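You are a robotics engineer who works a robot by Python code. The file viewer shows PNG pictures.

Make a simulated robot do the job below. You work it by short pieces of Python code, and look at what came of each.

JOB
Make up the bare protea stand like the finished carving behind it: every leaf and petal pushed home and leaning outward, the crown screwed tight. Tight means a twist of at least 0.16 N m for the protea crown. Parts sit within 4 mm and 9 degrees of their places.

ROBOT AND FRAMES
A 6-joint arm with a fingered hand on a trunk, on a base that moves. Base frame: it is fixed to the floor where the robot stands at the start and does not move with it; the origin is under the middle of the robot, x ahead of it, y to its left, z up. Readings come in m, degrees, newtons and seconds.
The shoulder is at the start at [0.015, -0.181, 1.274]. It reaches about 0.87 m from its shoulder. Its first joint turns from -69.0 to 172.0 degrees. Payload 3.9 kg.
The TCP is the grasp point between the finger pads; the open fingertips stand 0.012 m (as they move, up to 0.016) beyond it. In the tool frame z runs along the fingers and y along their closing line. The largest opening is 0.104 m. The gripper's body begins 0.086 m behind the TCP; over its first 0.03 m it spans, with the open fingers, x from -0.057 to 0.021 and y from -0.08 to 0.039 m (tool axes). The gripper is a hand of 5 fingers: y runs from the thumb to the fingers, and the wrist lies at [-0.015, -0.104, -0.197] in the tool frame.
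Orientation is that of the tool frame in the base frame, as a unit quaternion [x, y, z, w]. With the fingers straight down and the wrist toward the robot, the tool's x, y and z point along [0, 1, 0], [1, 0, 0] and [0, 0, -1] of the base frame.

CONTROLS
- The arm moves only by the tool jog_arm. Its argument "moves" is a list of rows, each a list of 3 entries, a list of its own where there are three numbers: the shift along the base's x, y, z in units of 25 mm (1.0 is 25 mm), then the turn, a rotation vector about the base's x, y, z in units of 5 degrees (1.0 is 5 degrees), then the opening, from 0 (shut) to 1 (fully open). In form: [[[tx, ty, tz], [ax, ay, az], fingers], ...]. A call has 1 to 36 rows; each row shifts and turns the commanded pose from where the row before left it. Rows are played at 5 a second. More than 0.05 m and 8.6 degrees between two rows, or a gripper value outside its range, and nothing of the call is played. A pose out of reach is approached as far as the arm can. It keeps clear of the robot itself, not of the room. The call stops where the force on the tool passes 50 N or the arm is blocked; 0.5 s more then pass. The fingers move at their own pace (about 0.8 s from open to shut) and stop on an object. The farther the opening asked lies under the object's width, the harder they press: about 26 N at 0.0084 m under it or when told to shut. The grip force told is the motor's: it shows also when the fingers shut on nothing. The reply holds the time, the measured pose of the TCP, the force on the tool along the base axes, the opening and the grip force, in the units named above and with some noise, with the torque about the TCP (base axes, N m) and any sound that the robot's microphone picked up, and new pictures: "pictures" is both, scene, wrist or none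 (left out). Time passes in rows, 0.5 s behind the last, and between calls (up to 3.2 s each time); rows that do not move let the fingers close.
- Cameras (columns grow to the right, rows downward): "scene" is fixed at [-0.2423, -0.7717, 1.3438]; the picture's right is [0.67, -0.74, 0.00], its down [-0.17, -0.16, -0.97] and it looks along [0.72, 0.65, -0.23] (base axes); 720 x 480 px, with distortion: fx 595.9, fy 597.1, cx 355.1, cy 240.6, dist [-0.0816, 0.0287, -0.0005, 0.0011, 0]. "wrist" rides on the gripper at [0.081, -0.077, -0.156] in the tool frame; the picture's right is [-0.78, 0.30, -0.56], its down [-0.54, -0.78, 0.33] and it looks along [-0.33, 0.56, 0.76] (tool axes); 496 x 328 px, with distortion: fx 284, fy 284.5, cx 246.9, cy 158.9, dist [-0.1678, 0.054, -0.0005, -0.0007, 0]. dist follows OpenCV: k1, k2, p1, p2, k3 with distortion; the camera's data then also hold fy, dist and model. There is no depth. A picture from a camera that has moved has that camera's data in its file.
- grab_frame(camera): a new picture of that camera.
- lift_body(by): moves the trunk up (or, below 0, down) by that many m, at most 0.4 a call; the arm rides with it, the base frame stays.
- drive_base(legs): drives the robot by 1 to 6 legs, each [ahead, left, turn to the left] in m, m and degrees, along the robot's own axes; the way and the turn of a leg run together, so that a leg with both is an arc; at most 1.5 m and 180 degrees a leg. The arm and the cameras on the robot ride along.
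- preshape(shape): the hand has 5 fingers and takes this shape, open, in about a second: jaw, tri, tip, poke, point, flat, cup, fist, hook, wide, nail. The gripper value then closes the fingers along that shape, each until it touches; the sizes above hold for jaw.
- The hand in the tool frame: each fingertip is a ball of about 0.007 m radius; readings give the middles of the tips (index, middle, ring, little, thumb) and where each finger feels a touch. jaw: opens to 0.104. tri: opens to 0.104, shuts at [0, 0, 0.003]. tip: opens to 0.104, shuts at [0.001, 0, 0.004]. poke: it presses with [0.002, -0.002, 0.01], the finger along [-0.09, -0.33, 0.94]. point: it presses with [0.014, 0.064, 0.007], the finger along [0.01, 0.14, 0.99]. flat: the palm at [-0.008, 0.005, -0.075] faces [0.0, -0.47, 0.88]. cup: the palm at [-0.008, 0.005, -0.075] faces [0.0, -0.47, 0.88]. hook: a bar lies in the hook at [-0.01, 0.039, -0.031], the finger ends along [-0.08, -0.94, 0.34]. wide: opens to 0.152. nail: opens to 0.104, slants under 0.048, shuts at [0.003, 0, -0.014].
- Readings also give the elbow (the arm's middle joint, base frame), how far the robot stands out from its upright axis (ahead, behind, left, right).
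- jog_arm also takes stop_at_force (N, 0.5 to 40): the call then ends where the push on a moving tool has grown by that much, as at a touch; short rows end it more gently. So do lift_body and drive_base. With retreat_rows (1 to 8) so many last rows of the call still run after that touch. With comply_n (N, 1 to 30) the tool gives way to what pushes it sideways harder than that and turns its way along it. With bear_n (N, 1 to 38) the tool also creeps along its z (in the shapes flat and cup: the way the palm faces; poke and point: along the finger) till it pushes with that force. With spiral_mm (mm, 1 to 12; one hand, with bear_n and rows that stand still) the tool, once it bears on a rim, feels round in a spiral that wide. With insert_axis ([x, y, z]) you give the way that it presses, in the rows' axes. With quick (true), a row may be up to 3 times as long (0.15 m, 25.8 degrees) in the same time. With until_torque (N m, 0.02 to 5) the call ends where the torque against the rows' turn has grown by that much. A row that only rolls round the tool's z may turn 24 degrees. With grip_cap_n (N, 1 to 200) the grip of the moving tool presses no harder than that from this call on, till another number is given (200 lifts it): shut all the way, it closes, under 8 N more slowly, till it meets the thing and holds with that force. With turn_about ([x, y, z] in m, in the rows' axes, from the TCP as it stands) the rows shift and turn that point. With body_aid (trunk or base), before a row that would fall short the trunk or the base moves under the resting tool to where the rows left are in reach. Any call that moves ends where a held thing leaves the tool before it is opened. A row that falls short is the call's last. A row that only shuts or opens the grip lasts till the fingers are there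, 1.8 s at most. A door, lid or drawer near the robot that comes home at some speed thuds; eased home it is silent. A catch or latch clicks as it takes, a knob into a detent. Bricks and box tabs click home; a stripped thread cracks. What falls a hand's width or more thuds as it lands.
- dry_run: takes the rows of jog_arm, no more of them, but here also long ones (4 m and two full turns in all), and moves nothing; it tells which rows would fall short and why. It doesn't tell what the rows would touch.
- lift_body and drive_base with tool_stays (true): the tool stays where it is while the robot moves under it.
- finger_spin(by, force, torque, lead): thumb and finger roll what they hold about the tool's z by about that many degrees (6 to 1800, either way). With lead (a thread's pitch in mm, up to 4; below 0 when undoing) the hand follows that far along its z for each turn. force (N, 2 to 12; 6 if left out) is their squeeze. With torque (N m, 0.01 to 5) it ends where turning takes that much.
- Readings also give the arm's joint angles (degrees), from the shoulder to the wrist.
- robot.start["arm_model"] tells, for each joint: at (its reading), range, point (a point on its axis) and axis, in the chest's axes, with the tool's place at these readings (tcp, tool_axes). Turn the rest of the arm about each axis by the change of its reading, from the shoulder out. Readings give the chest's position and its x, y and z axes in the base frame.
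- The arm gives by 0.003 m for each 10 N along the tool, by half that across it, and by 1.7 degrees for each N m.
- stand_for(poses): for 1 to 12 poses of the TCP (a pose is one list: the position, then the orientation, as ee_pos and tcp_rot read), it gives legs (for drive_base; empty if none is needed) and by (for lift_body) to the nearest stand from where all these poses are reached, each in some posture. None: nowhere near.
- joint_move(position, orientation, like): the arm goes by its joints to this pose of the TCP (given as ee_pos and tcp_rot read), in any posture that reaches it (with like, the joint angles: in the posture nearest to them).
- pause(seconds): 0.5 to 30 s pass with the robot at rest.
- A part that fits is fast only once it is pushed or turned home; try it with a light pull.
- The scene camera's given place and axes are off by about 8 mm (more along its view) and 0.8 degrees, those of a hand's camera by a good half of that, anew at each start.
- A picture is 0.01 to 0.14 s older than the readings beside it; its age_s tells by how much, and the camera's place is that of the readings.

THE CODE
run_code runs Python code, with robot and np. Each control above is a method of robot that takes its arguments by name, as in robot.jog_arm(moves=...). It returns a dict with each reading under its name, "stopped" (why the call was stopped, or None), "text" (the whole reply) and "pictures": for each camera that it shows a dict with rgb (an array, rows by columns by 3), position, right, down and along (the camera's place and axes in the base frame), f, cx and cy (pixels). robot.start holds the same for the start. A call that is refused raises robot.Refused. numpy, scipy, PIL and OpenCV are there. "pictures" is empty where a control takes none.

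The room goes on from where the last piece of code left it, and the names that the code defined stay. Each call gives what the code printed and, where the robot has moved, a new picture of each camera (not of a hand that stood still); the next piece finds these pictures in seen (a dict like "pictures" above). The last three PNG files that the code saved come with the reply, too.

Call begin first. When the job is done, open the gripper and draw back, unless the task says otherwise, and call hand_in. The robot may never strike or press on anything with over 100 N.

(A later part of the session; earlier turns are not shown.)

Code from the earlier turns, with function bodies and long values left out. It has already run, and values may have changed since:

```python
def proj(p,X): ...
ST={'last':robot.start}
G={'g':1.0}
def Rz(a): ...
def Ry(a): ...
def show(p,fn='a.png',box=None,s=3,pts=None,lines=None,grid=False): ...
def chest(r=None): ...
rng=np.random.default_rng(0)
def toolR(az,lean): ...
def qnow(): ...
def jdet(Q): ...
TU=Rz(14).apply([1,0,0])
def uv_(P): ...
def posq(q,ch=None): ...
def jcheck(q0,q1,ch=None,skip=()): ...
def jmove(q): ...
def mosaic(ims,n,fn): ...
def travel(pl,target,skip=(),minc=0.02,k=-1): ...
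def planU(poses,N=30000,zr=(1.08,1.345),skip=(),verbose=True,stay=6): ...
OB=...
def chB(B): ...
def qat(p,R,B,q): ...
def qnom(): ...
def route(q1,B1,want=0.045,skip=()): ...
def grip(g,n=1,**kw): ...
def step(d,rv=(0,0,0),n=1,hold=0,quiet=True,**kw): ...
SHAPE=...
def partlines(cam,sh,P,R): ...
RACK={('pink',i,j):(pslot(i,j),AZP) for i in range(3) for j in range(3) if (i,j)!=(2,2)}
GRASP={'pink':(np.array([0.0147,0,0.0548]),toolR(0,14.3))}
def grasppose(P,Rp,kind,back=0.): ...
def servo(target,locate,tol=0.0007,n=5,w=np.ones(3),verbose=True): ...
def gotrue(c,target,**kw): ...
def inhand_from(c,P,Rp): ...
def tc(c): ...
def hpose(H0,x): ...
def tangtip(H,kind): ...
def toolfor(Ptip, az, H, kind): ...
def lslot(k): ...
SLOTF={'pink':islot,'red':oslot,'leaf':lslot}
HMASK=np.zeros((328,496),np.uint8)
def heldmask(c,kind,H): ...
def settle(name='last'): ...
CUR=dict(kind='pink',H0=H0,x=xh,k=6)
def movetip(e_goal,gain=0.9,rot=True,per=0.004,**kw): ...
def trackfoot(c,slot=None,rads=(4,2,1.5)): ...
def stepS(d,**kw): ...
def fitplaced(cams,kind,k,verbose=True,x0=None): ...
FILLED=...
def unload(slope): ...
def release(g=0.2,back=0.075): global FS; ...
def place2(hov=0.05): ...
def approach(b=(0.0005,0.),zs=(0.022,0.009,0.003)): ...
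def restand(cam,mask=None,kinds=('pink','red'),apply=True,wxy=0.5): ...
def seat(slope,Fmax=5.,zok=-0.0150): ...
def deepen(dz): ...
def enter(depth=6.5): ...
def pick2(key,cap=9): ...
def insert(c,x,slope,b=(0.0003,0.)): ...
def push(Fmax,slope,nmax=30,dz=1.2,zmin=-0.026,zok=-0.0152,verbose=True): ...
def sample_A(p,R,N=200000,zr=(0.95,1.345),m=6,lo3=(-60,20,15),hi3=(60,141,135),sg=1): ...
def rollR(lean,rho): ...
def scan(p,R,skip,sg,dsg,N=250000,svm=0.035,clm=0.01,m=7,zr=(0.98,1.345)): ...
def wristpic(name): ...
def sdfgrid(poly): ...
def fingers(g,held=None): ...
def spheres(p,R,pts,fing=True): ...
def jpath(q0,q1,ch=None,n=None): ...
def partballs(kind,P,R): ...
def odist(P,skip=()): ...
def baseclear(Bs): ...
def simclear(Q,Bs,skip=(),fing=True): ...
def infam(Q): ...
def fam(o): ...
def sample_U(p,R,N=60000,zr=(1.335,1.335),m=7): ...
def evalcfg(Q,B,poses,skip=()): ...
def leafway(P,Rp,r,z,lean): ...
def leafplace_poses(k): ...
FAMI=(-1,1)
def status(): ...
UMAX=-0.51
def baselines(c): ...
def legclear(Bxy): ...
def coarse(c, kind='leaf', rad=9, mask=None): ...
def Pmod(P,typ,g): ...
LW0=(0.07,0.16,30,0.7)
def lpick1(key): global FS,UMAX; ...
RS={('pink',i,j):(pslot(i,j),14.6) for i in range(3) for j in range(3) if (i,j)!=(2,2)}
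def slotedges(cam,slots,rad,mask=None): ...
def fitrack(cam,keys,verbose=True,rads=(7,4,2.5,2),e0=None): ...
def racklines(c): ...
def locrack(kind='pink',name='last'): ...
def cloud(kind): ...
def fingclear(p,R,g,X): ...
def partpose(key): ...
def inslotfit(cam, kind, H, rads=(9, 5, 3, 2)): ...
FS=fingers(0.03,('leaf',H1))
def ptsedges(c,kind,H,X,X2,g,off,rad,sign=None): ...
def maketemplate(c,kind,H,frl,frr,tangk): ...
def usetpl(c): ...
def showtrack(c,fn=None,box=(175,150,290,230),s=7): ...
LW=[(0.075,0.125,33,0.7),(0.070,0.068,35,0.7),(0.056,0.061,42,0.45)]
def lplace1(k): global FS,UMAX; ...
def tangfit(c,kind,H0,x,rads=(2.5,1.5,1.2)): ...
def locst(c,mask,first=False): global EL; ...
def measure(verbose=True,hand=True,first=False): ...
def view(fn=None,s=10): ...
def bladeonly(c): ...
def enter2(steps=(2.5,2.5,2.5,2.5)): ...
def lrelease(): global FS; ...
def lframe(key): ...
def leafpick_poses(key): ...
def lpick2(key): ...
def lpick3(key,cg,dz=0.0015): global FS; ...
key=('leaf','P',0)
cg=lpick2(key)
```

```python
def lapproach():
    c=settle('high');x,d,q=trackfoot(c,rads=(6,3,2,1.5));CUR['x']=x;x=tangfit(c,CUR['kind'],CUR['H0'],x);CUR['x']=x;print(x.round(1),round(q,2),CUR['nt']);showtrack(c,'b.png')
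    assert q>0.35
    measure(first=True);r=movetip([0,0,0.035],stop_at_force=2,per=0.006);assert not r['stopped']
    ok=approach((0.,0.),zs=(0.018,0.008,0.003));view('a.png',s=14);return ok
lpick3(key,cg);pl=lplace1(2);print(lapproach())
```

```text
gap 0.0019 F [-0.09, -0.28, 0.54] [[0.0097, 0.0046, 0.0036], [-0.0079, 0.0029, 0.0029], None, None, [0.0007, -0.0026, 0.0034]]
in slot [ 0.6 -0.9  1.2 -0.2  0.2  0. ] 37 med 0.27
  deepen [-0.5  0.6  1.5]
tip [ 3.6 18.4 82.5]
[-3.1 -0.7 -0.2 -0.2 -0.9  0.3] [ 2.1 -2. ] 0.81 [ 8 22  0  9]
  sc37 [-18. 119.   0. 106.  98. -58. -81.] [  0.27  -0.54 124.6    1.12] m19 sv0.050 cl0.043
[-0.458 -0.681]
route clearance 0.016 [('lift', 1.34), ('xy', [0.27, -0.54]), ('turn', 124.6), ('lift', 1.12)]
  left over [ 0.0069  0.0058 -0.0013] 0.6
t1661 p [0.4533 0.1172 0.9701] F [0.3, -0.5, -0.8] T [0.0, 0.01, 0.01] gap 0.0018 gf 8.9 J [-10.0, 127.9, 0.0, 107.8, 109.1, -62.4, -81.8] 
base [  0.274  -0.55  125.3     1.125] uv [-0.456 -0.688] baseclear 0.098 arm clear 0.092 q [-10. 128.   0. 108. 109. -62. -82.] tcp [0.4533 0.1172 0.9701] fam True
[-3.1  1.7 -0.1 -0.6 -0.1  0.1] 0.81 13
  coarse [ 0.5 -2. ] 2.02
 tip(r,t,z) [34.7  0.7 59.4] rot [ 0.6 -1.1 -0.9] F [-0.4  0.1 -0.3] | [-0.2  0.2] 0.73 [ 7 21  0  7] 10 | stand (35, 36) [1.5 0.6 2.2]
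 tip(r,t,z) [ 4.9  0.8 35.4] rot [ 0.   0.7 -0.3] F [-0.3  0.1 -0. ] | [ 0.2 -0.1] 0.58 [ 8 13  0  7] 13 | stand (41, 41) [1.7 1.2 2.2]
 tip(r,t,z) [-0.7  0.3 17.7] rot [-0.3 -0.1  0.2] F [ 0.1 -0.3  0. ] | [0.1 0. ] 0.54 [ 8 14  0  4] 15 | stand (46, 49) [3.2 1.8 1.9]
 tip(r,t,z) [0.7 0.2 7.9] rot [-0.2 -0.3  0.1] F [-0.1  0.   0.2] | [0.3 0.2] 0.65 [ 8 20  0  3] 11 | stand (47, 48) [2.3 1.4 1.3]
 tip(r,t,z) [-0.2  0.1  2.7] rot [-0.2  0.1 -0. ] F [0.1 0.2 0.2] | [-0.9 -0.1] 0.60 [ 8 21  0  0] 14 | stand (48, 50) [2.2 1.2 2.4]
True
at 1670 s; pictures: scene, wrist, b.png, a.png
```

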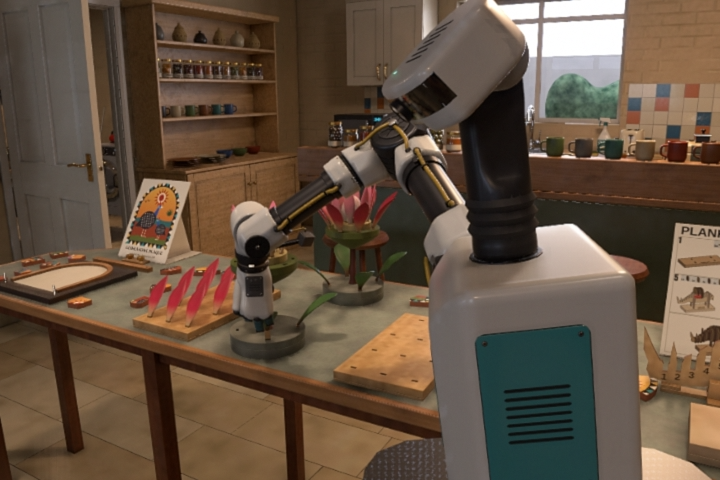

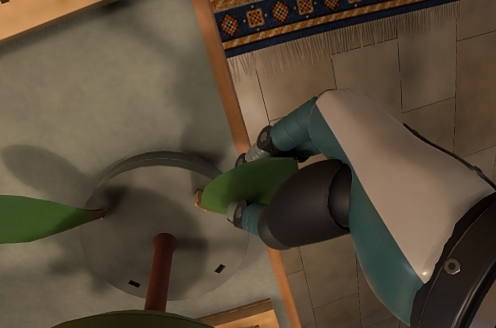

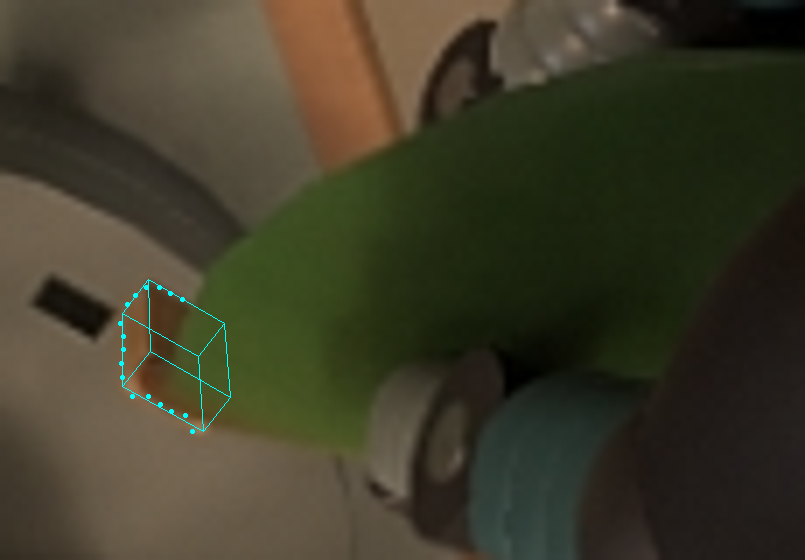

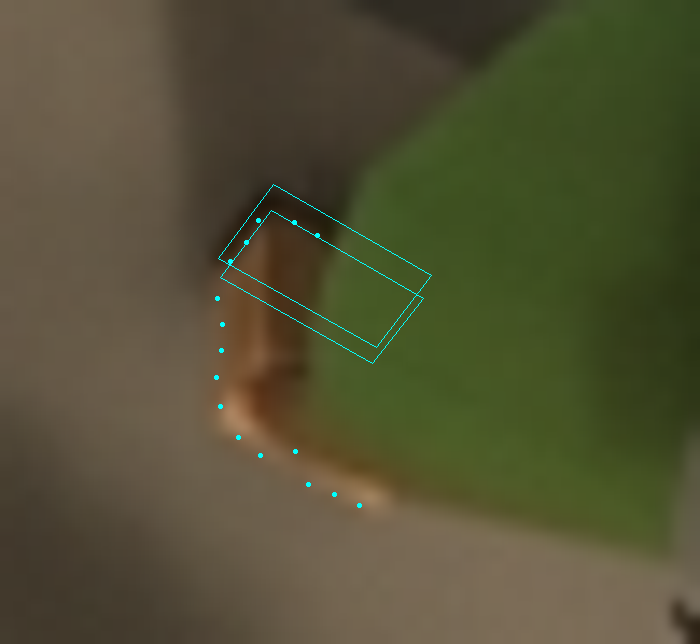

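```python
ok=enter2();print(ok)
if ok and seat(0.65,Fmax=4.5): lrelease()
```

```text
[-0.1 -0.1  0.9] F [-0.1 -0.4 -0.2] moved in hand [-1.3 -3.3  0.6] 0.74 
False
at 1671 s; pictures: scene, wrist, b.png
```

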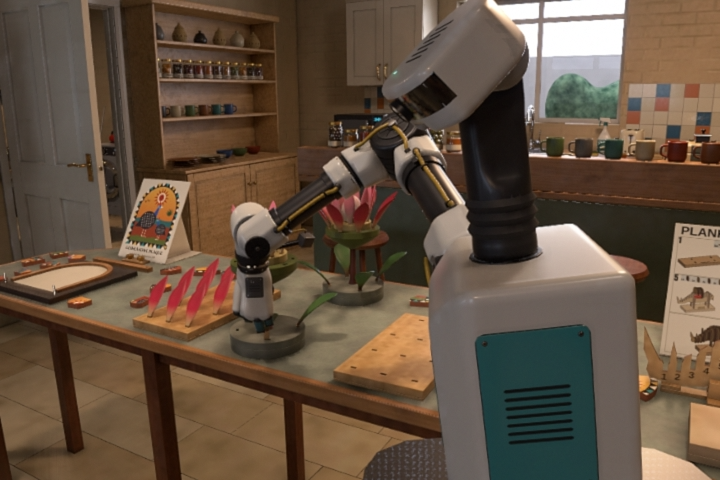

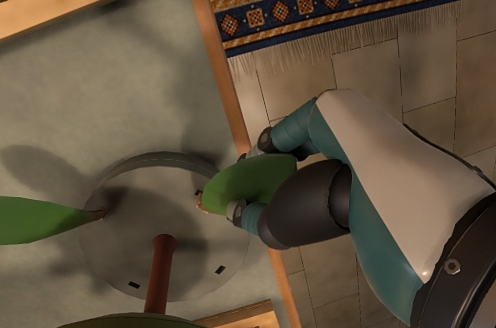

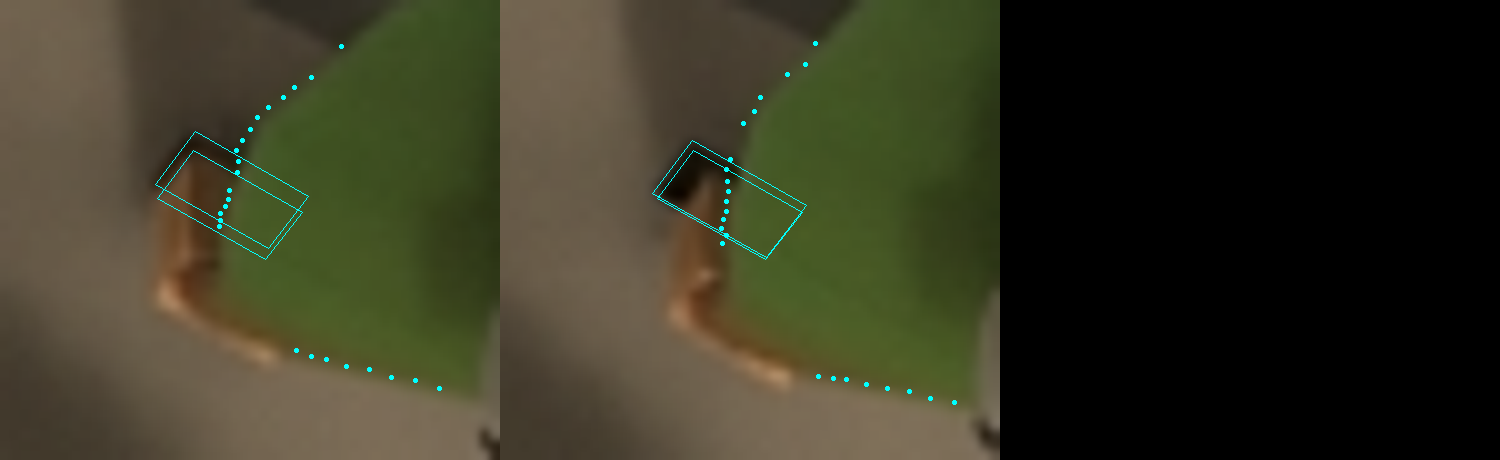

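```python
def rayg(z):
    S,az=SLOTF[CUR['kind']](CUR['k']);d=Rz(-az).apply(CUR['c']['position']-S);return np.array([d[0]/d[2]*z,d[1]/d[2]*z,z])
def retrack():
    c=settle();x,d,q=trackfoot(c,rads=(6,3,2,1.5));CUR['x']=x;CUR['x']=tangfit(c,CUR['kind'],CUR['H0'],x);print('  retrack',CUR['x'].round(1),round(q,2),CUR['nt']);return c,q
def lat(): return CUR['e'][:2]-rayg(CUR['e'][2])[:2]
def rayalign(z=0.005,n=4,rot=False):
    for i in range(n):
        if i and np.abs(lat()).max()<0.0005 and abs(CUR['e'][2]-z)<0.0012: return True
        r=movetip(rayg(z),rot=rot and i==0,gain=0.85,stop_at_force=2);measure()
        if r['stopped']: return False
    return np.abs(lat()).max()<0.0009
def rayenter(zs=(0.0022,-0.0012)):
    kind=CUR['kind'];xb,q=bladeonly(CUR['c']);t0=tangtip(hpose(CUR['H0'],xb),kind);ims=[view()];ok=True
    for z in list(zs)+[-0.004,-0.007]:
        g=rayg(z) if z in zs else np.r_[rayg(zs[-1])[:2]*0.7,z];d=(g-CUR['e'])*1000
        r=stepS(d,stop_at_force=1.8);measure(hand=False,verbose=False);x,q=bladeonly(CUR['c']);dt=CUR['H'][1].inv().apply(tangtip(hpose(CUR['H0'],x),kind)-t0)*1000
        print('  ',(CUR['e']*1000).round(1),'F',CUR['f'].round(1),'moved in hand',dt.round(1),'%.2f'%q,(r['stopped'] or '')[:16]);ims.append(view())
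        if r['stopped'] or dt[2]>2.0 or dt[0]<-3 or abs(dt[1])>3.0: ok=False;break
    mosaic(ims,3,'b.png');return ok and CUR['e'][2]<-0.005
stepS([2,1,6],per=0.002);c,q=retrack();deepen(0.001);measure()
ok=rayalign(rot=True);view('a.png',s=14);print(ok)
if ok: print(rayenter())
```

```text
retrack [-2.9 -0.8 -0.1  0.8  0.   0.1] 0.65 12
  deepen [-0.3  0.4  1. ]
 tip(r,t,z) [-1.2  0.5  6.7] rot [-0.6  1.4  0.5] F [-0.2 -0.  -0.4] | [0.4 0.6] 0.67 [ 8 20  0  4] 12 | stand (47, 48) [2.8 1.6 1.6]
 tip(r,t,z) [2.6 0.4 5. ] rot [-0.2 -0.   0.5] F [ 0.3 -0.2  0. ] | [0.1 0.4] 0.62 [ 8 20  0  2] 9 | stand (46, 47) [2.8 1.7 2. ]
 tip(r,t,z) [ 3.5 -1.2  3.9] rot [-1.2 -0.7  1.7] F [ 0.2 -0.2  0. ] | [-0.2  1.2] 0.60 [ 8 20  0  1] 10 | stand (48, 49) [0.5 1.7 1.5]
 tip(r,t,z) [1.6 0.8 6.4] rot [-1.3 -0.2  1.8] F [-0.2  0.1 -0.5] | [ 3.7 -2. ] 0.60 [ 8 20  0  1] 8 | stand (45, 45) [2.9 0.8 1.1]
 tip(r,t,z) [2.4 2.3 5.4] rot [-1.4 -0.5  1.9] F [ 0.  -0.3 -0. ] | [-0.1  0.5] 0.58 [ 8 19  0  1] 10 | stand (44, 44) [1.3 1.1 1.9]
True
   [1.2 0.6 1.4] F [-0.   0.2  0.2] moved in hand [-1.4  0.1  1. ] 0.76 
   [ 0.4 -0.6 -1.4] F [ 0.5 -0.3 -0.2] moved in hand [-1.5  0.1  1. ] 0.82 
   [-0.8 -0.7 -2.8] F [ 0.2 -0.4  0.2] moved in hand [-0.5  0.8  0.4] 0.79 stopped in row 3
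False
at 1683 s; pictures: scene, wrist, a.png, b.png
```

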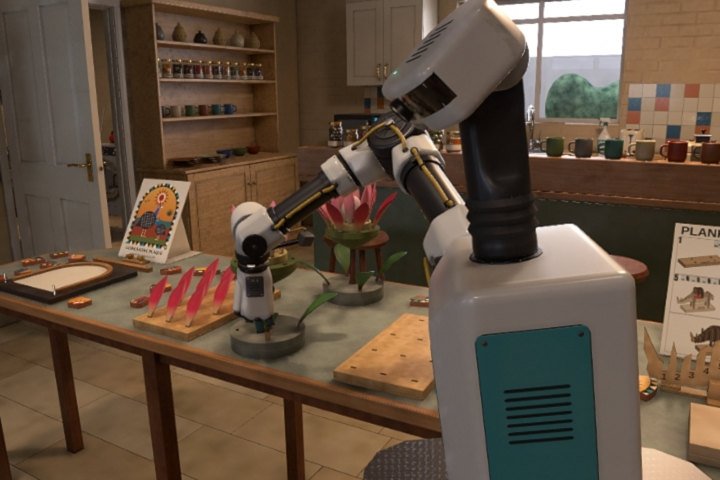

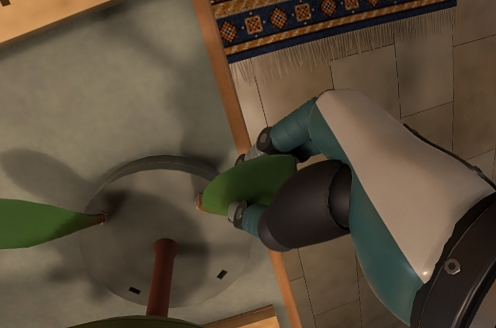

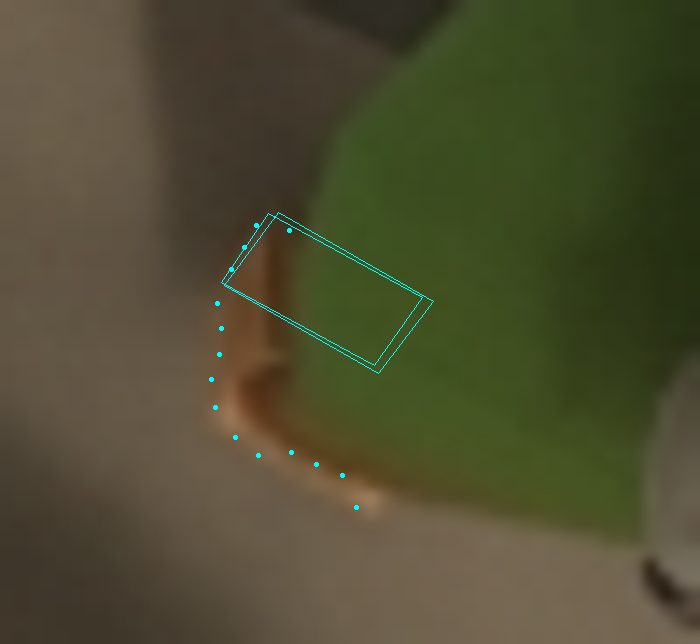

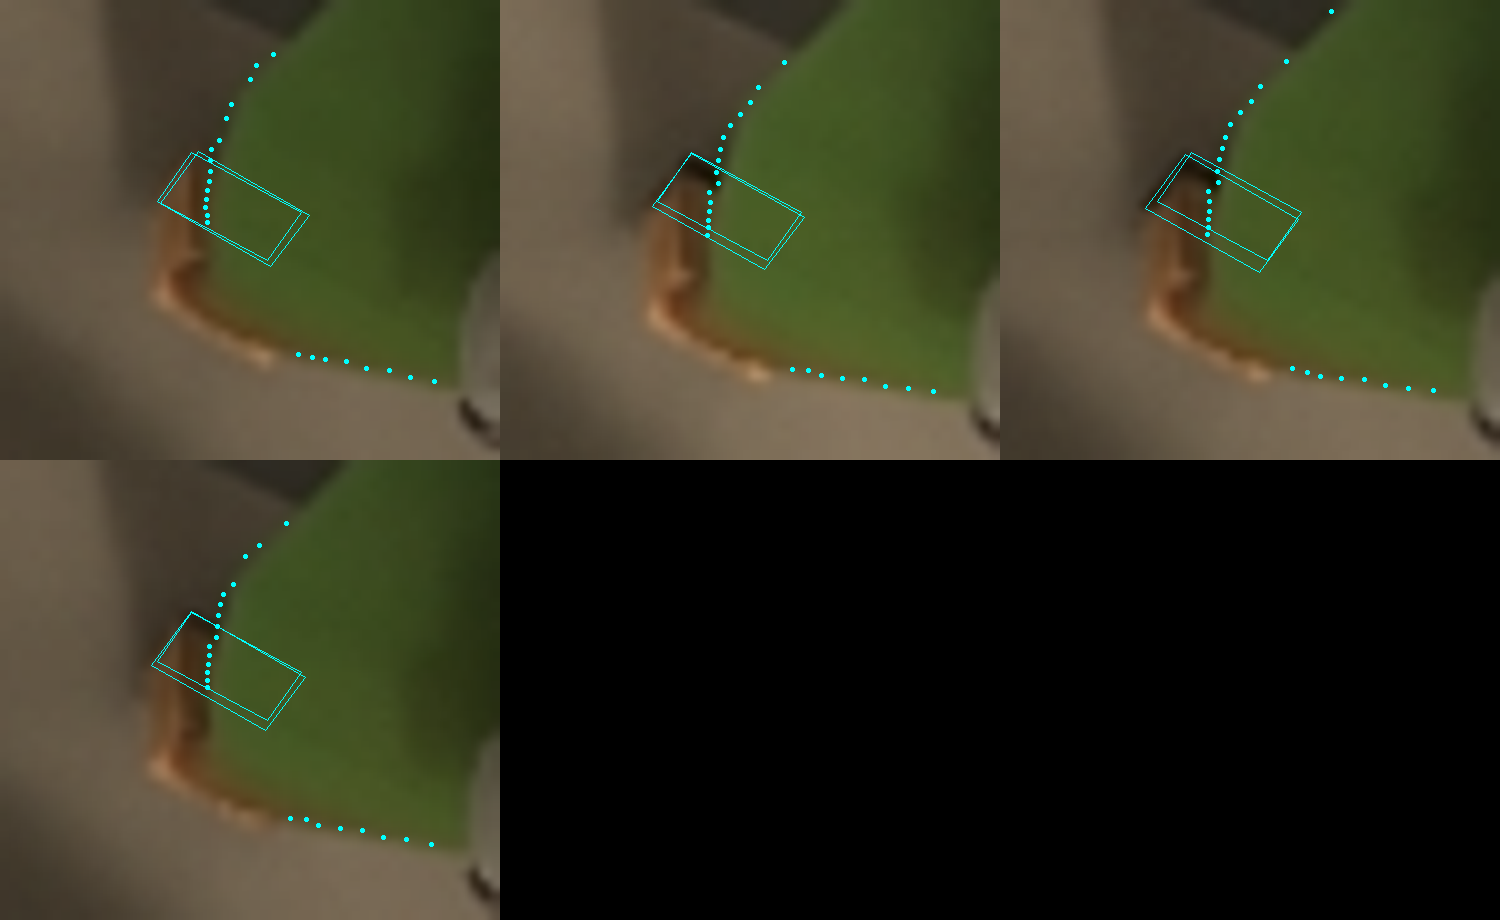

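```python
def trackenter(n=9,dz=0.0016,zin=-0.0045):
    ims=[view()]
    for i in range(n):
        e=CUR['e'];l=lat() if e[2]>0 else e[:2]
        if e[2]>-0.002 and np.abs(l).max()>0.0008: z=max(e[2],0.0012)
        else: z=e[2]-dz
        g=rayg(max(z,0));g[2]=z
        if e[2]<=-0.002: g[:2]=e[:2]*0.5
        r=movetip(g,gain=0.8,rot=False,per=0.001,stop_at_force=1.8);measure();ims.append(view())
        if r['stopped']: print('  touch');break
        if CUR['e'][2]<zin: break
    mosaic(ims[-6:],3,'b.png');return CUR['e'][2]<zin
stepS([1,0,3],per=0.002);c,q=retrack();deepen(-0.0026);measure()
print(trackenter())
```

```text
retrack [-2.6 -0.5 -0.1 -0.4 -0.7  0.3] 0.62 11
  deepen [ 0.8 -1.1 -2.6]
 tip(r,t,z) [-1.5  1.3  5.1] rot [0.1 1.6 0.3] F [-0.2  0.4 -0.4] | [-0.9  0.4] 0.58 [ 7 20  0  1] 13 | stand (47, 47) [1.4 1.4 1.2]
 tip(r,t,z) [1.5 2.  4.3] rot [0.  1.3 0.7] F [0.  0.  0.2] | [-0.5  0.6] 0.54 [ 7 18  0  1] 12 | stand (49, 49) [1.5 0.8 2.3]
 tip(r,t,z) [1.3 1.3 2.8] rot [0.  0.6 0.6] F [0.1 0.2 0. ] | [0.1 0.5] 0.62 [ 7 20  0  3] 11 | stand (50, 52) [1.9 1.5 1.3]
 tip(r,t,z) [0.2 1.8 1.6] rot [ 0.7  1.6 -0.3] F [-0.1 -0.4  0. ] | [-0.7  0.4] 0.54 [ 8 18  0  0] 10 | stand (47, 47) [1.7 1.3 1.5]
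 tip(r,t,z) [0.6 2.  1.5] rot [ 0.7  1.3 -0.3] F [ 0.1 -0.1 -0.4] | [-0.5  0.5] 0.60 [ 8 21  0  0] 9 | stand (47, 47) [1.6 1.3 1.5]
 tip(r,t,z) [0.3 1.2 1.2] rot [ 1.5  1.9 -0.9] F [-0.1  0.2  0.1] | [-0.3  0.4] 0.52 [ 8 17  0  0] 10 | stand (47, 47) [2.  0.2 1.5]
 tip(r,t,z) [1.  1.3 1.7] rot [ 1.9  1.4 -1.6] F [-0.1 -0.2 -0.1] | [-1.4  1.1] 0.48 [ 8 15  0  0] 10 | stand (48, 48) [1.6 1.4 1.2]
 tip(r,t,z) [ 0.2  0.9 -0.6] rot [ 2.6  2.  -2.2] F [0.1 0.  0.1] | [-1.3  0.5] 0.62 [ 8 22  0  0] 10 | stand (46, 47) [2.2 1.7 2.2]
 tip(r,t,z) [0.6 1.2 1.1] rot [ 2.6  1.3 -2.2] F [-0.2 -0.1 -0.3] | [-0.8  0.7] 0.54 [ 7 19  0  0] 9 | stand (47, 47) [2.3 1.5 1.9]
 tip(r,t,z) [0.6 1.3 2.4] rot [ 3.3  2.2 -2.8] F [ 0.2  0.5 -0.1] | [-1.5  0.5] 0.54 [ 8 18  0  0] 11 | stand (47, 48) [2.4 1.4 2.3]
False
at 1696 s; pictures: scene, wrist, b.png
```

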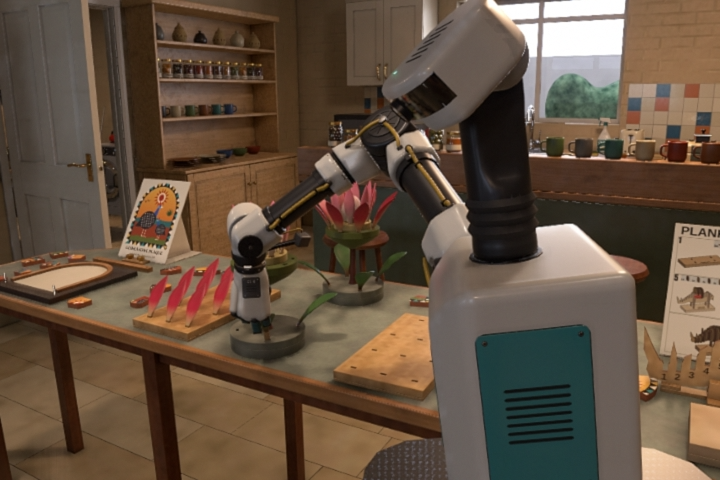

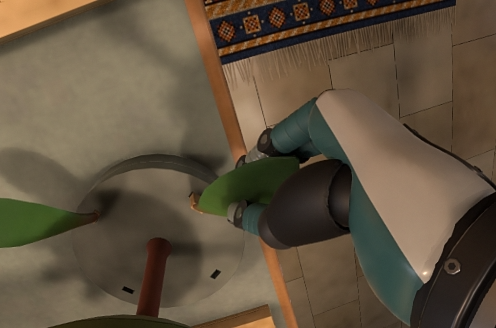

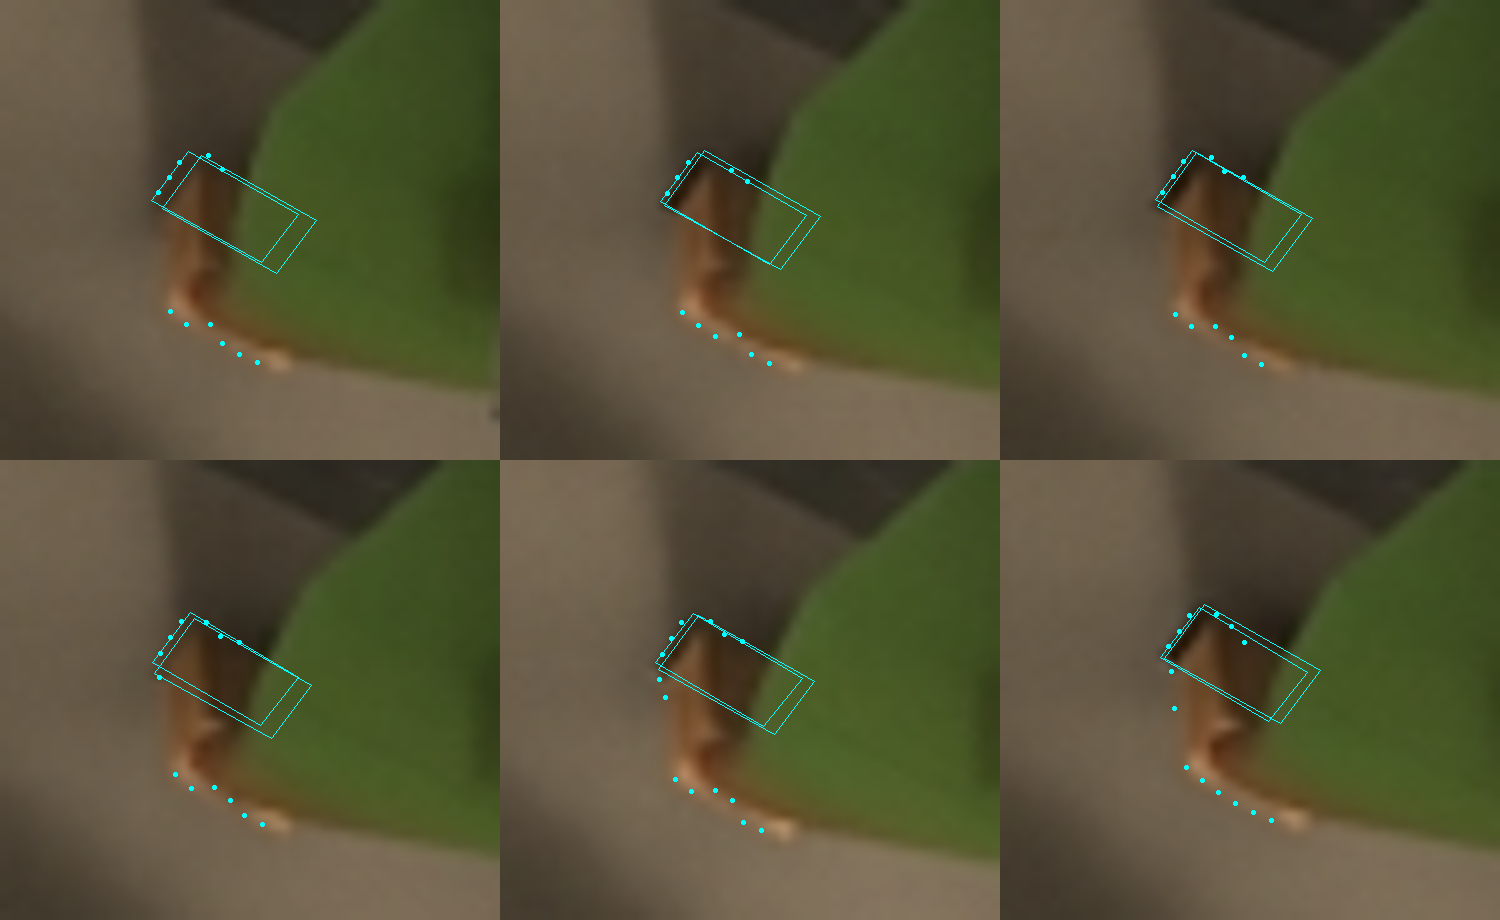

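```python
def blade():
    measure(hand=False,verbose=False);x,q=bladeonly(CUR['c'])
    if q>0.3: CUR['x']=x
    H=hpose(CUR['H0'],CUR['x']);p,R=CUR['tool'];S,az=SLOTF[CUR['kind']](CUR['k']);Z=Rz(az);tip=p+R.apply(tangtip(H,CUR['kind']))
    CUR.update(H=H,tip=tip,e=Z.inv().apply(tip-S),rv=np.degrees((Z.inv()*R*H[1]).as_rotvec()));g=Z.inv().apply(p+R.apply([0,0,0.004])-S)
    print('  tip',(CUR['e']*1000).round(1),'rot',CUR['rv'].round(1),'grip at',(g*1000).round(1),'F',CUR['f'].round(1),'%.2f'%q);return view()
ims=[blade()]
for d in([0,2.5,0],[0,2.5,-0.5],[0,0,-2],[0,0,-2]):
    r=stepS(d,stop_at_force=2);ims.append(blade())
    if r['stopped']: print('touch');break
mosaic(ims,3,'b.png')
```

```text
tip [0.6 1.9 2.4] rot [ 3.5  2.2 -3.1] grip at [44.7 -7.9 67.1] F [-0.2  0.3  0.2] 0.74
  tip [0.4 1.7 2. ] rot [ 1.8  2.  -1.4] grip at [44.6 -5.1 67.1] F [0.1 0.1 0.1] 0.68
  tip [0.2 1.2 1.9] rot [0.3 1.6 0.1] grip at [44.2 -3.4 67.5] F [ 0.3  0.2 -0. ] 0.74
  tip [-0.7  2.5  0.1] rot [ 1.1  2.4 -0.8] grip at [43.7 -3.4 65.1] F [-0.2  0.1 -0. ] 0.71
  tip [-0.5  3.2 -2.4] rot [ 1.   3.  -0.9] grip at [44.7 -3.  62.2] F [-0.4 -0.   0. ] 0.68
at 1702 s; pictures: scene, wrist, b.png
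```

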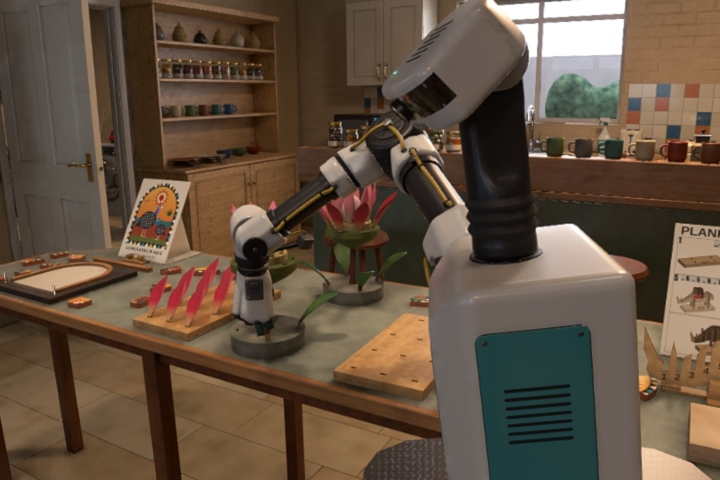

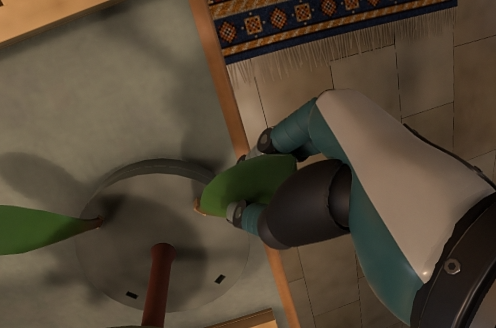

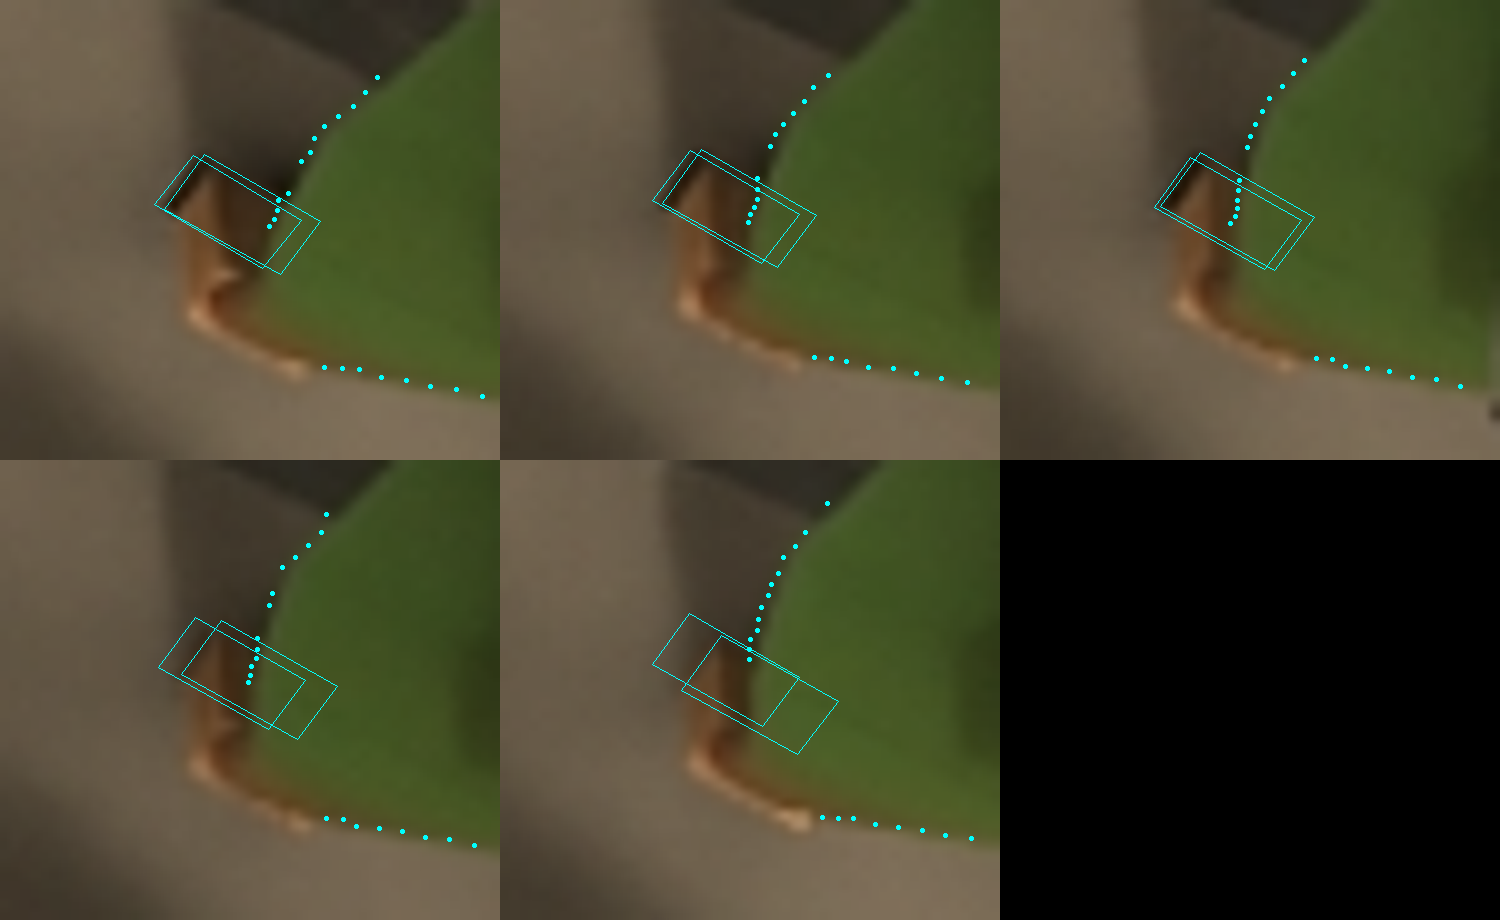

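```python
deepen(0.002);measure(hand=False)
print(seat(0.65,Fmax=4.5));blade().save('a.png')
```

```text
deepen [-0.6  0.8  2. ]
 tip(r,t,z) [-1.4  2.7 -4.2] rot [ 1.   3.  -0.9] F [-0.5 -0.5 -0.4] | [0. 0.] 1.00 [ 8 18  0  0] 11 | stand (46, 48) [2.1 0.7 1.2]
[[ -1.8  -2.5  -1.1  -1.8  -2.3  -2.4  -2.9  -2.9  -3.3  -2.5  -2.1  -2.1  -2.2]
 [  2.6   2.7   2.4   2.2   2.1   2.1   2.1   2.4   1.9   1.8   2.5   1.8   1.8]
 [ -4.2  -5.5  -6.8  -8.2  -9.9 -10.9 -12.6 -13.3 -14.4 -15.3 -16.  -16.3 -16.6]
 [ -0.2  -0.1  -0.6  -0.5  -0.1  -0.5  -0.2  -0.3  -0.1  -0.2   0.4   2.4   3.6]
 [  0.3   0.1  -0.    0.2  -0.2   0.3  -0.2   0.3   0.1  -0.4  -0.3   0.2  -0.1]
 [ -0.4   0.    0.3  -0.2  -0.3  -0.1   0.2  -0.2  -0.2  -0.1   1.7   4.4   6. ]]
  seat F 6.0 z -16.6
True
  tip [ -2.2   0.4 -16.8] rot [ 0.4  2.9 -0.2] grip at [43.8 -3.9 49.9] F [ 3.7 -0.   6.2] 0.76
at 1719 s; pictures: scene, wrist, a.png
```

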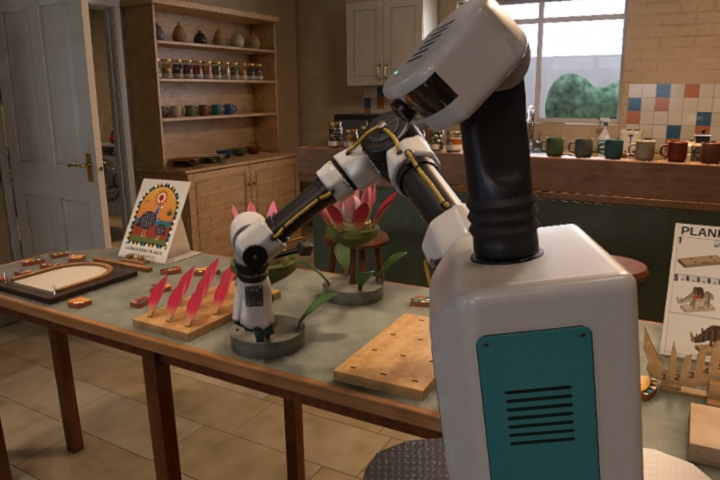

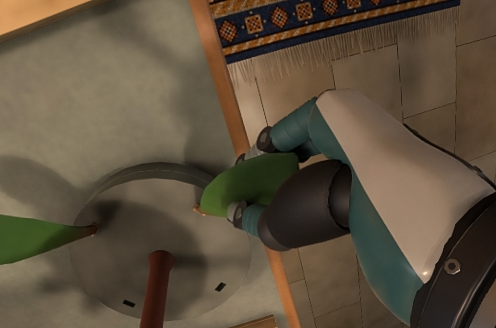

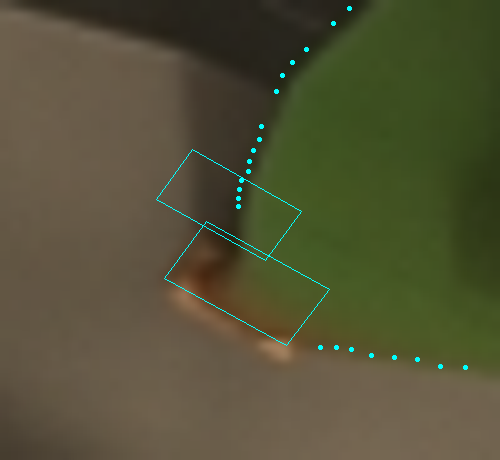

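```python
assert lrelease();step([0,0,0.03],n=2)
key=('leaf','R',1);pl=lpick1(key)
c=locrack();show(c,'a.png',(0,0,496,328),3,lines=racklines(c))
```

```text
leaf 2 offset mm/deg [-0.6  0.9  3.   0.2  3.9 -1. ] [77, 83, 81] med 0.29
  sc21 [-38. 119.   0.  43. 144. -83.  10.] [ 0.04  0.48 64.23  1.08] m20 sv0.023 cl0.023
[-0.436  0.37 ] [[-38. 119.   0.  43. 144. -83.  10.]
 [-34. 119.   0.  42. 142. -87.  11.]
 [-13. 113.   0.  57. 125. -91.  21.]
 [-31. 117.   0.  49. 137. -80.  14.]
 [-17. 111.   0.  59. 120. -76.  22.]
 [-12. 114.   0.  56. 120. -81.  22.]
 [  0. 112.   0.  62. 111. -85.  27.]]
route clearance 0.026 [('lift', 1.18), ('turn', 64.23), ('xy', [0.04, 0.48]), ('lift', 1.08)]
Traceback (most recent call last):
  File "code147", line 10, in lpick1
    print(np.round(uv_(pl['B'][:2]),3),pl['Q'].round(0));grip(0.7,2);travel(pl,poses[-1],minc=0.015);status();return pl
                                                                     ~~~~~~^^^^^^^^^^^^^^^^^^^^^^^^^
  File "code29", line 77, in travel
    runseq(seq,skip)
    ~~~~~~^^^^^^^^^^
  File "code33", line 84, in runseq
    r=jjog(q if ok else np.array(v,float),tg,skip=skip,quiet=True,mincl=0.0)
  File "code33", line 68, in jjog
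    assert J['same'],'branch change'
           ~^^^^^^^^
AssertionError: branch change
at 1750 s; pictures: scene, wrist, c.png
```

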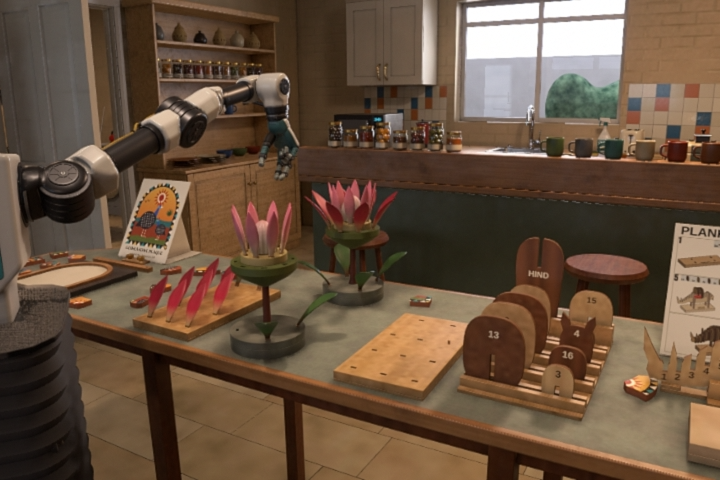

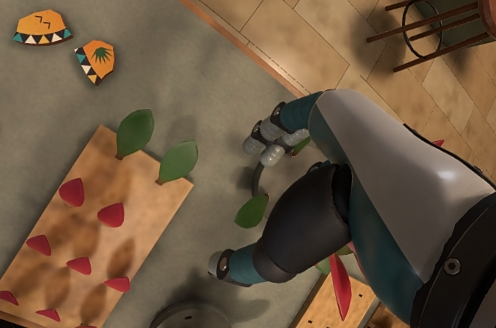

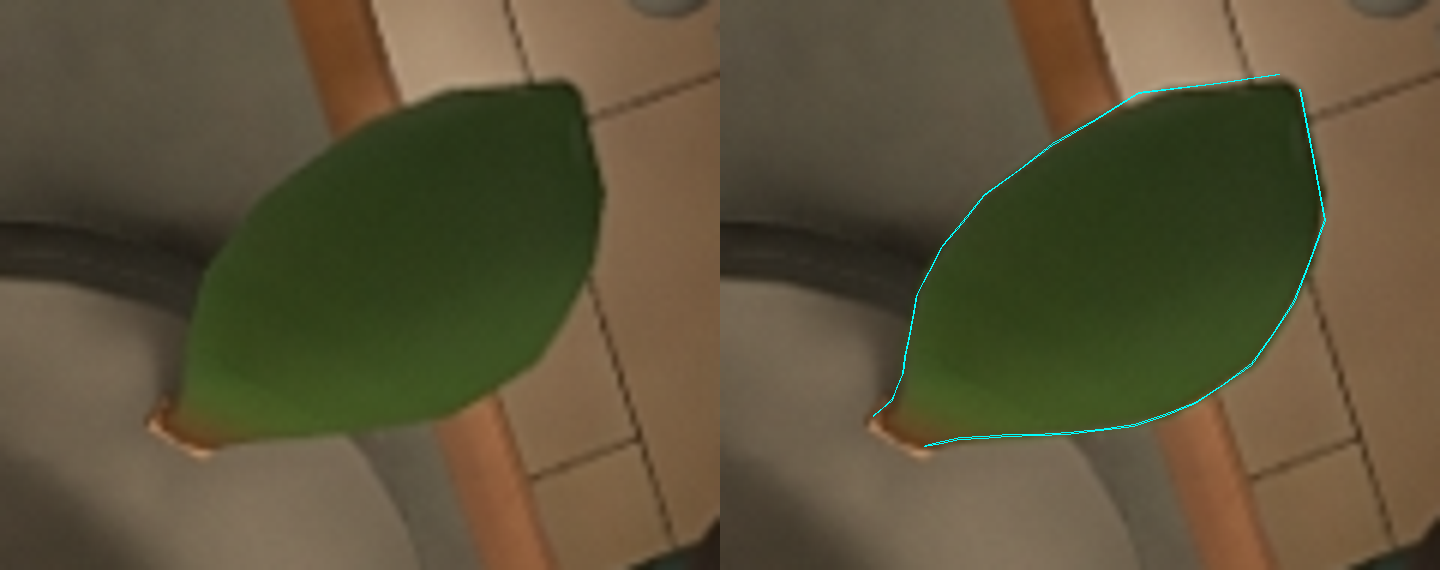

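```python
status();print(jdet(qnom()))
def refine(pl,poses,skip=(),zr=(1.02,1.345),it=5):
    Bb,Qb=pl['B'].copy(),pl['Q'][0].copy();out=pl
    for s in(1,1,0.6,0.4,0.25)[:it]:
        B=Bb+rng.normal(size=(500,4))*[0.03,0.03,5,0.025]*s;B[0]=Bb;B[:,3]=np.clip(B[:,3],*zr);B=B[(uv_(B[:,:2])[0]<UMAX)]
        Qs,ok,M,SV,CL,_=evalcfg(np.tile(Qb,(len(B),1)),B,poses,skip)
        sc=np.minimum(M,18)+500*np.minimum(SV,0.055)+300*np.minimum(CL,0.035);sc[~ok|(CL<0.012)|(M<6)]=-999;i=np.argmax(sc)
        if sc[i]>-900: Bb,Qb=B[i],Qs[i,0];out=dict(Q=Qs[i],B=B[i],m=M[i],sv=SV[i],cl=CL[i],sc=sc[i])
    print('  refined',out['Q'][0].round(0),out['B'].round(3),np.round(uv_(out['B'][:2]),3),'m%.0f sv%.3f cl%.3f'%(out['m'],out['sv'],out['cl']));return out
UMAX=-0.40;FS=fingers(0.7);poses=leafpick_poses(key);pl=planU(poses,skip=(key,),zr=(1.02,1.345),N=90000,stay=0);pl=refine(pl,poses,(key,));print(pl['Q'].round(0))
print(route(pl['Q'][-1],pl['B']))
```

```text
base [ 0.032  0.467 64.8    1.18 ] uv [-0.445  0.357] baseclear 0.067 arm clear 0.067 q [ -55.  130.    0.   -1.  157. -102.   -2.] tcp [0.8085 0.5047 1.1536] fam False
(array([-0.0003]), array([0.0253]))
  sc30 [-38. 124.   0.  47. 147. -82.  14.] [ 0.05  0.44 63.87  1.07] m17 sv0.030 cl0.023
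  refined [-36. 126.   0.  57. 146. -77.  21.] [ 0.069  0.412 62.412  1.075] [-0.422  0.295] m18 sv0.040 cl0.022
[[-36. 126.   0.  57. 146. -77.  21.]
 [-32. 127.   0.  56. 145. -81.  21.]
 [-20. 124.   0.  66. 136. -84.  29.]
 [-31. 125.   0.  60. 141. -74.  23.]
 [-23. 122.   0.  68. 130. -69.  30.]
 [-18. 124.   0.  66. 129. -74.  30.]
 [ -9. 123.   0.  70. 123. -76.  34.]]
(np.float64(-1.0), [('lift', np.float64(1.2397)), ('arm', array([-32.5757, 136.0572,   0.    ,  45.5574, 143.4234, -82.4927,  21.1992])), ('turn', np.float64(62.4115168750694)), ('xy', array([0.069 , 0.4123])), ('arm', array([-30.9453, 131.7252,   0.    ,  56.8422, 138.2277, -73.4898,  26.3202])), ('lift', np.float64(1.0753244441004237))])
at 1750 s; pictures: none, as the robot has not moved
```

```python
print(ST['last']['joint angles'],ST['last']['ft_force'])
for q1 in([-22,128,0,55,140,-90,20.],[-15,128,0,62,135,-88,25.]):
    q1=np.array(q1);J=jcheck(qnow(),q1,chest());print(infam(q1),jdet(q1)[1].round(3),J['cl'].min().round(3),J['p'][[0,len(J['p'])//2,-1]].round(3).tolist())
assert J['cl'].min()>0.06
jmove(q1);status()
```

```text
[-43.9, 131.1, 0.0, 17.9, 148.7, -93.5, 4.5] [0.3, -1.3, -0.1]
[ True] [0.044] 0.075 [[0.809, 0.506, 1.153], [0.774, 0.525, 1.136], [0.732, 0.546, 1.127]]
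[ True] [0.05] 0.075 [[0.809, 0.506, 1.153], [0.773, 0.527, 1.145], [0.725, 0.554, 1.146]]
t1753 p [0.7255 0.5547 1.1461] F [0.4, -0.4, 0.5] T [-0.01, 0.04, 0.02] gap 0.0727 gf 0.0 J [-15.2, 128.2, 0.0, 61.9, 135.3, -88.1, 24.9] 
base [ 0.032  0.467 64.8    1.179] uv [-0.445  0.357] baseclear 0.067 arm clear 0.067 q [-15. 128.   0.  62. 135. -88.  25.] tcp [0.7255 0.5547 1.1461] fam True
at 1753 s; pictures: scene, wrist
```

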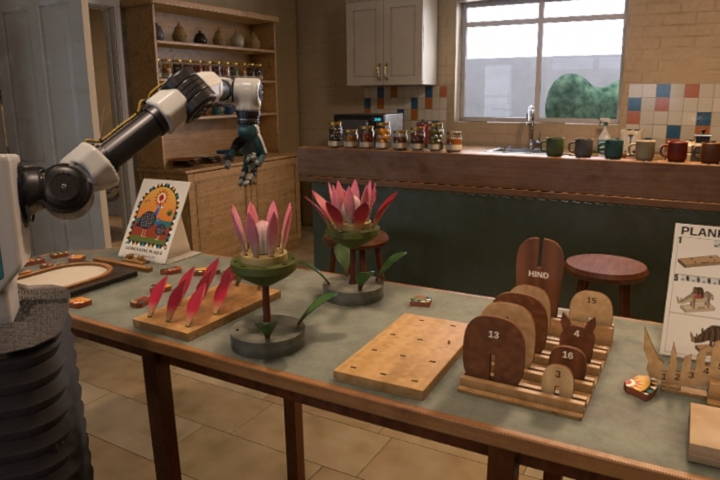

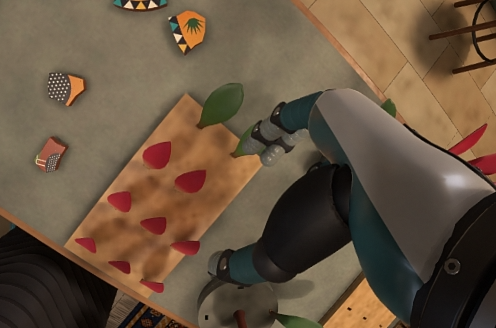

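```python
def simseq(seq,q,B,skip=()):
    out=[]
    for kind,v in seq:
        q1,B1=q.copy(),B.copy()
        if kind=='arm': q1=np.array(v,float)
        elif kind=='lift':
            B1[3]=v;p,R=posq(q,chB(B))
            if abs(v-B[3])>1e-4:
                q1,ok,mg,sv=qat(p+[0,0,v-B[3]],R,B1,q)
                if not ok or mg<2 or sv<0.026 or jdet(q1)[0][0]*FAMI[1]<0: out.append(np.array([0.,-1.,0.]));q1=q.copy()
        elif kind=='xy': B1[:2]=v
        elif kind=='turn': B1[2]=v
        n=int(max(np.abs(q1-q).max()/3,np.abs(B1-B)[[0,1,3]].max()/0.015,abs(B1[2]-B[2])/1.5))+2
        s=np.linspace(0,1,n)[:,None];Q=q+(q1-q)*s;Bs=B+(B1-B)*s
        cl=simclear(Q,Bs,skip)
        if kind=='arm':
            d,sv=jdet(Q)
            if not np.all(d*FAMI[1]>0) or sv.min()<0.026: cl=np.r_[cl,-1,cl[-1]]
        out.append(cl);q,B=q1,B1
    return out
def lpick1(key):
    global FS,UMAX
    UMAX=-0.40;FS=fingers(0.7);poses=leafpick_poses(key);pl=planU(poses,skip=(key,),zr=(1.02,1.345),N=90000,stay=0);assert pl is not None
    pl=refine(pl,poses,(key,));grip(0.7,2);travel(pl,poses[-1],minc=0.015);status();return pl
def lplace1(k):
    global UMAX,FS
    kind='leaf';CUR['k']=k;S,az=lslot(k);H=hpose(CUR['H0'],CUR['x']);Z=Rz(az);UMAX=-0.44;FS=fingers(0.03,(kind,H))
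    poses=[toolfor(S+[0,0,-0.017],az,H,kind)]+[leafway(S,Z,*w[:3]) for w in LW[::-1]]+[toolfor(S+Z.apply(d),az,H,kind) for d in([0,0,0.03],[0.035,0,0.06])]
    pl=planU(poses,zr=(1.05,1.345),N=60000);assert pl is not None
    pl=refine(pl,poses,zr=(1.05,1.345),it=3);travel(pl,poses[-1],minc=0.015);status();return pl
travel(pl,poses[-1],minc=0.015);status()
c=locrack();show(c,'a.png',(0,0,496,328),3,lines=racklines(c))
```

```text
route clearance 0.048 [('lift', 1.18), ('turn', 62.41), ('xy', [0.07, 0.41]), ('lift', 1.08)]
  left over [-0.0014  0.0077 -0.0002] 0.1
t1759 p [0.8142 0.5127 0.9846] F [0.4, 0.0, -0.5] T [-0.02, -0.01, 0.01] gap 0.0727 gf 0.1 J [-13.7, 127.3, 0.0, 66.2, 129.2, -74.6, 31.7] 
base [ 0.07   0.406 62.2    1.074] uv [-0.423  0.289] baseclear 0.022 arm clear 0.022 q [-14. 127.   0.  66. 129. -75.  32.] tcp [0.8142 0.5127 0.9846] fam True
rack fit [84, 85, 80, 75] 0 [-2.6  0.1  3.8] [ 0.01 -0.37  0.03] med 0.58
at 1760 s; pictures: scene, wrist, a.png
```

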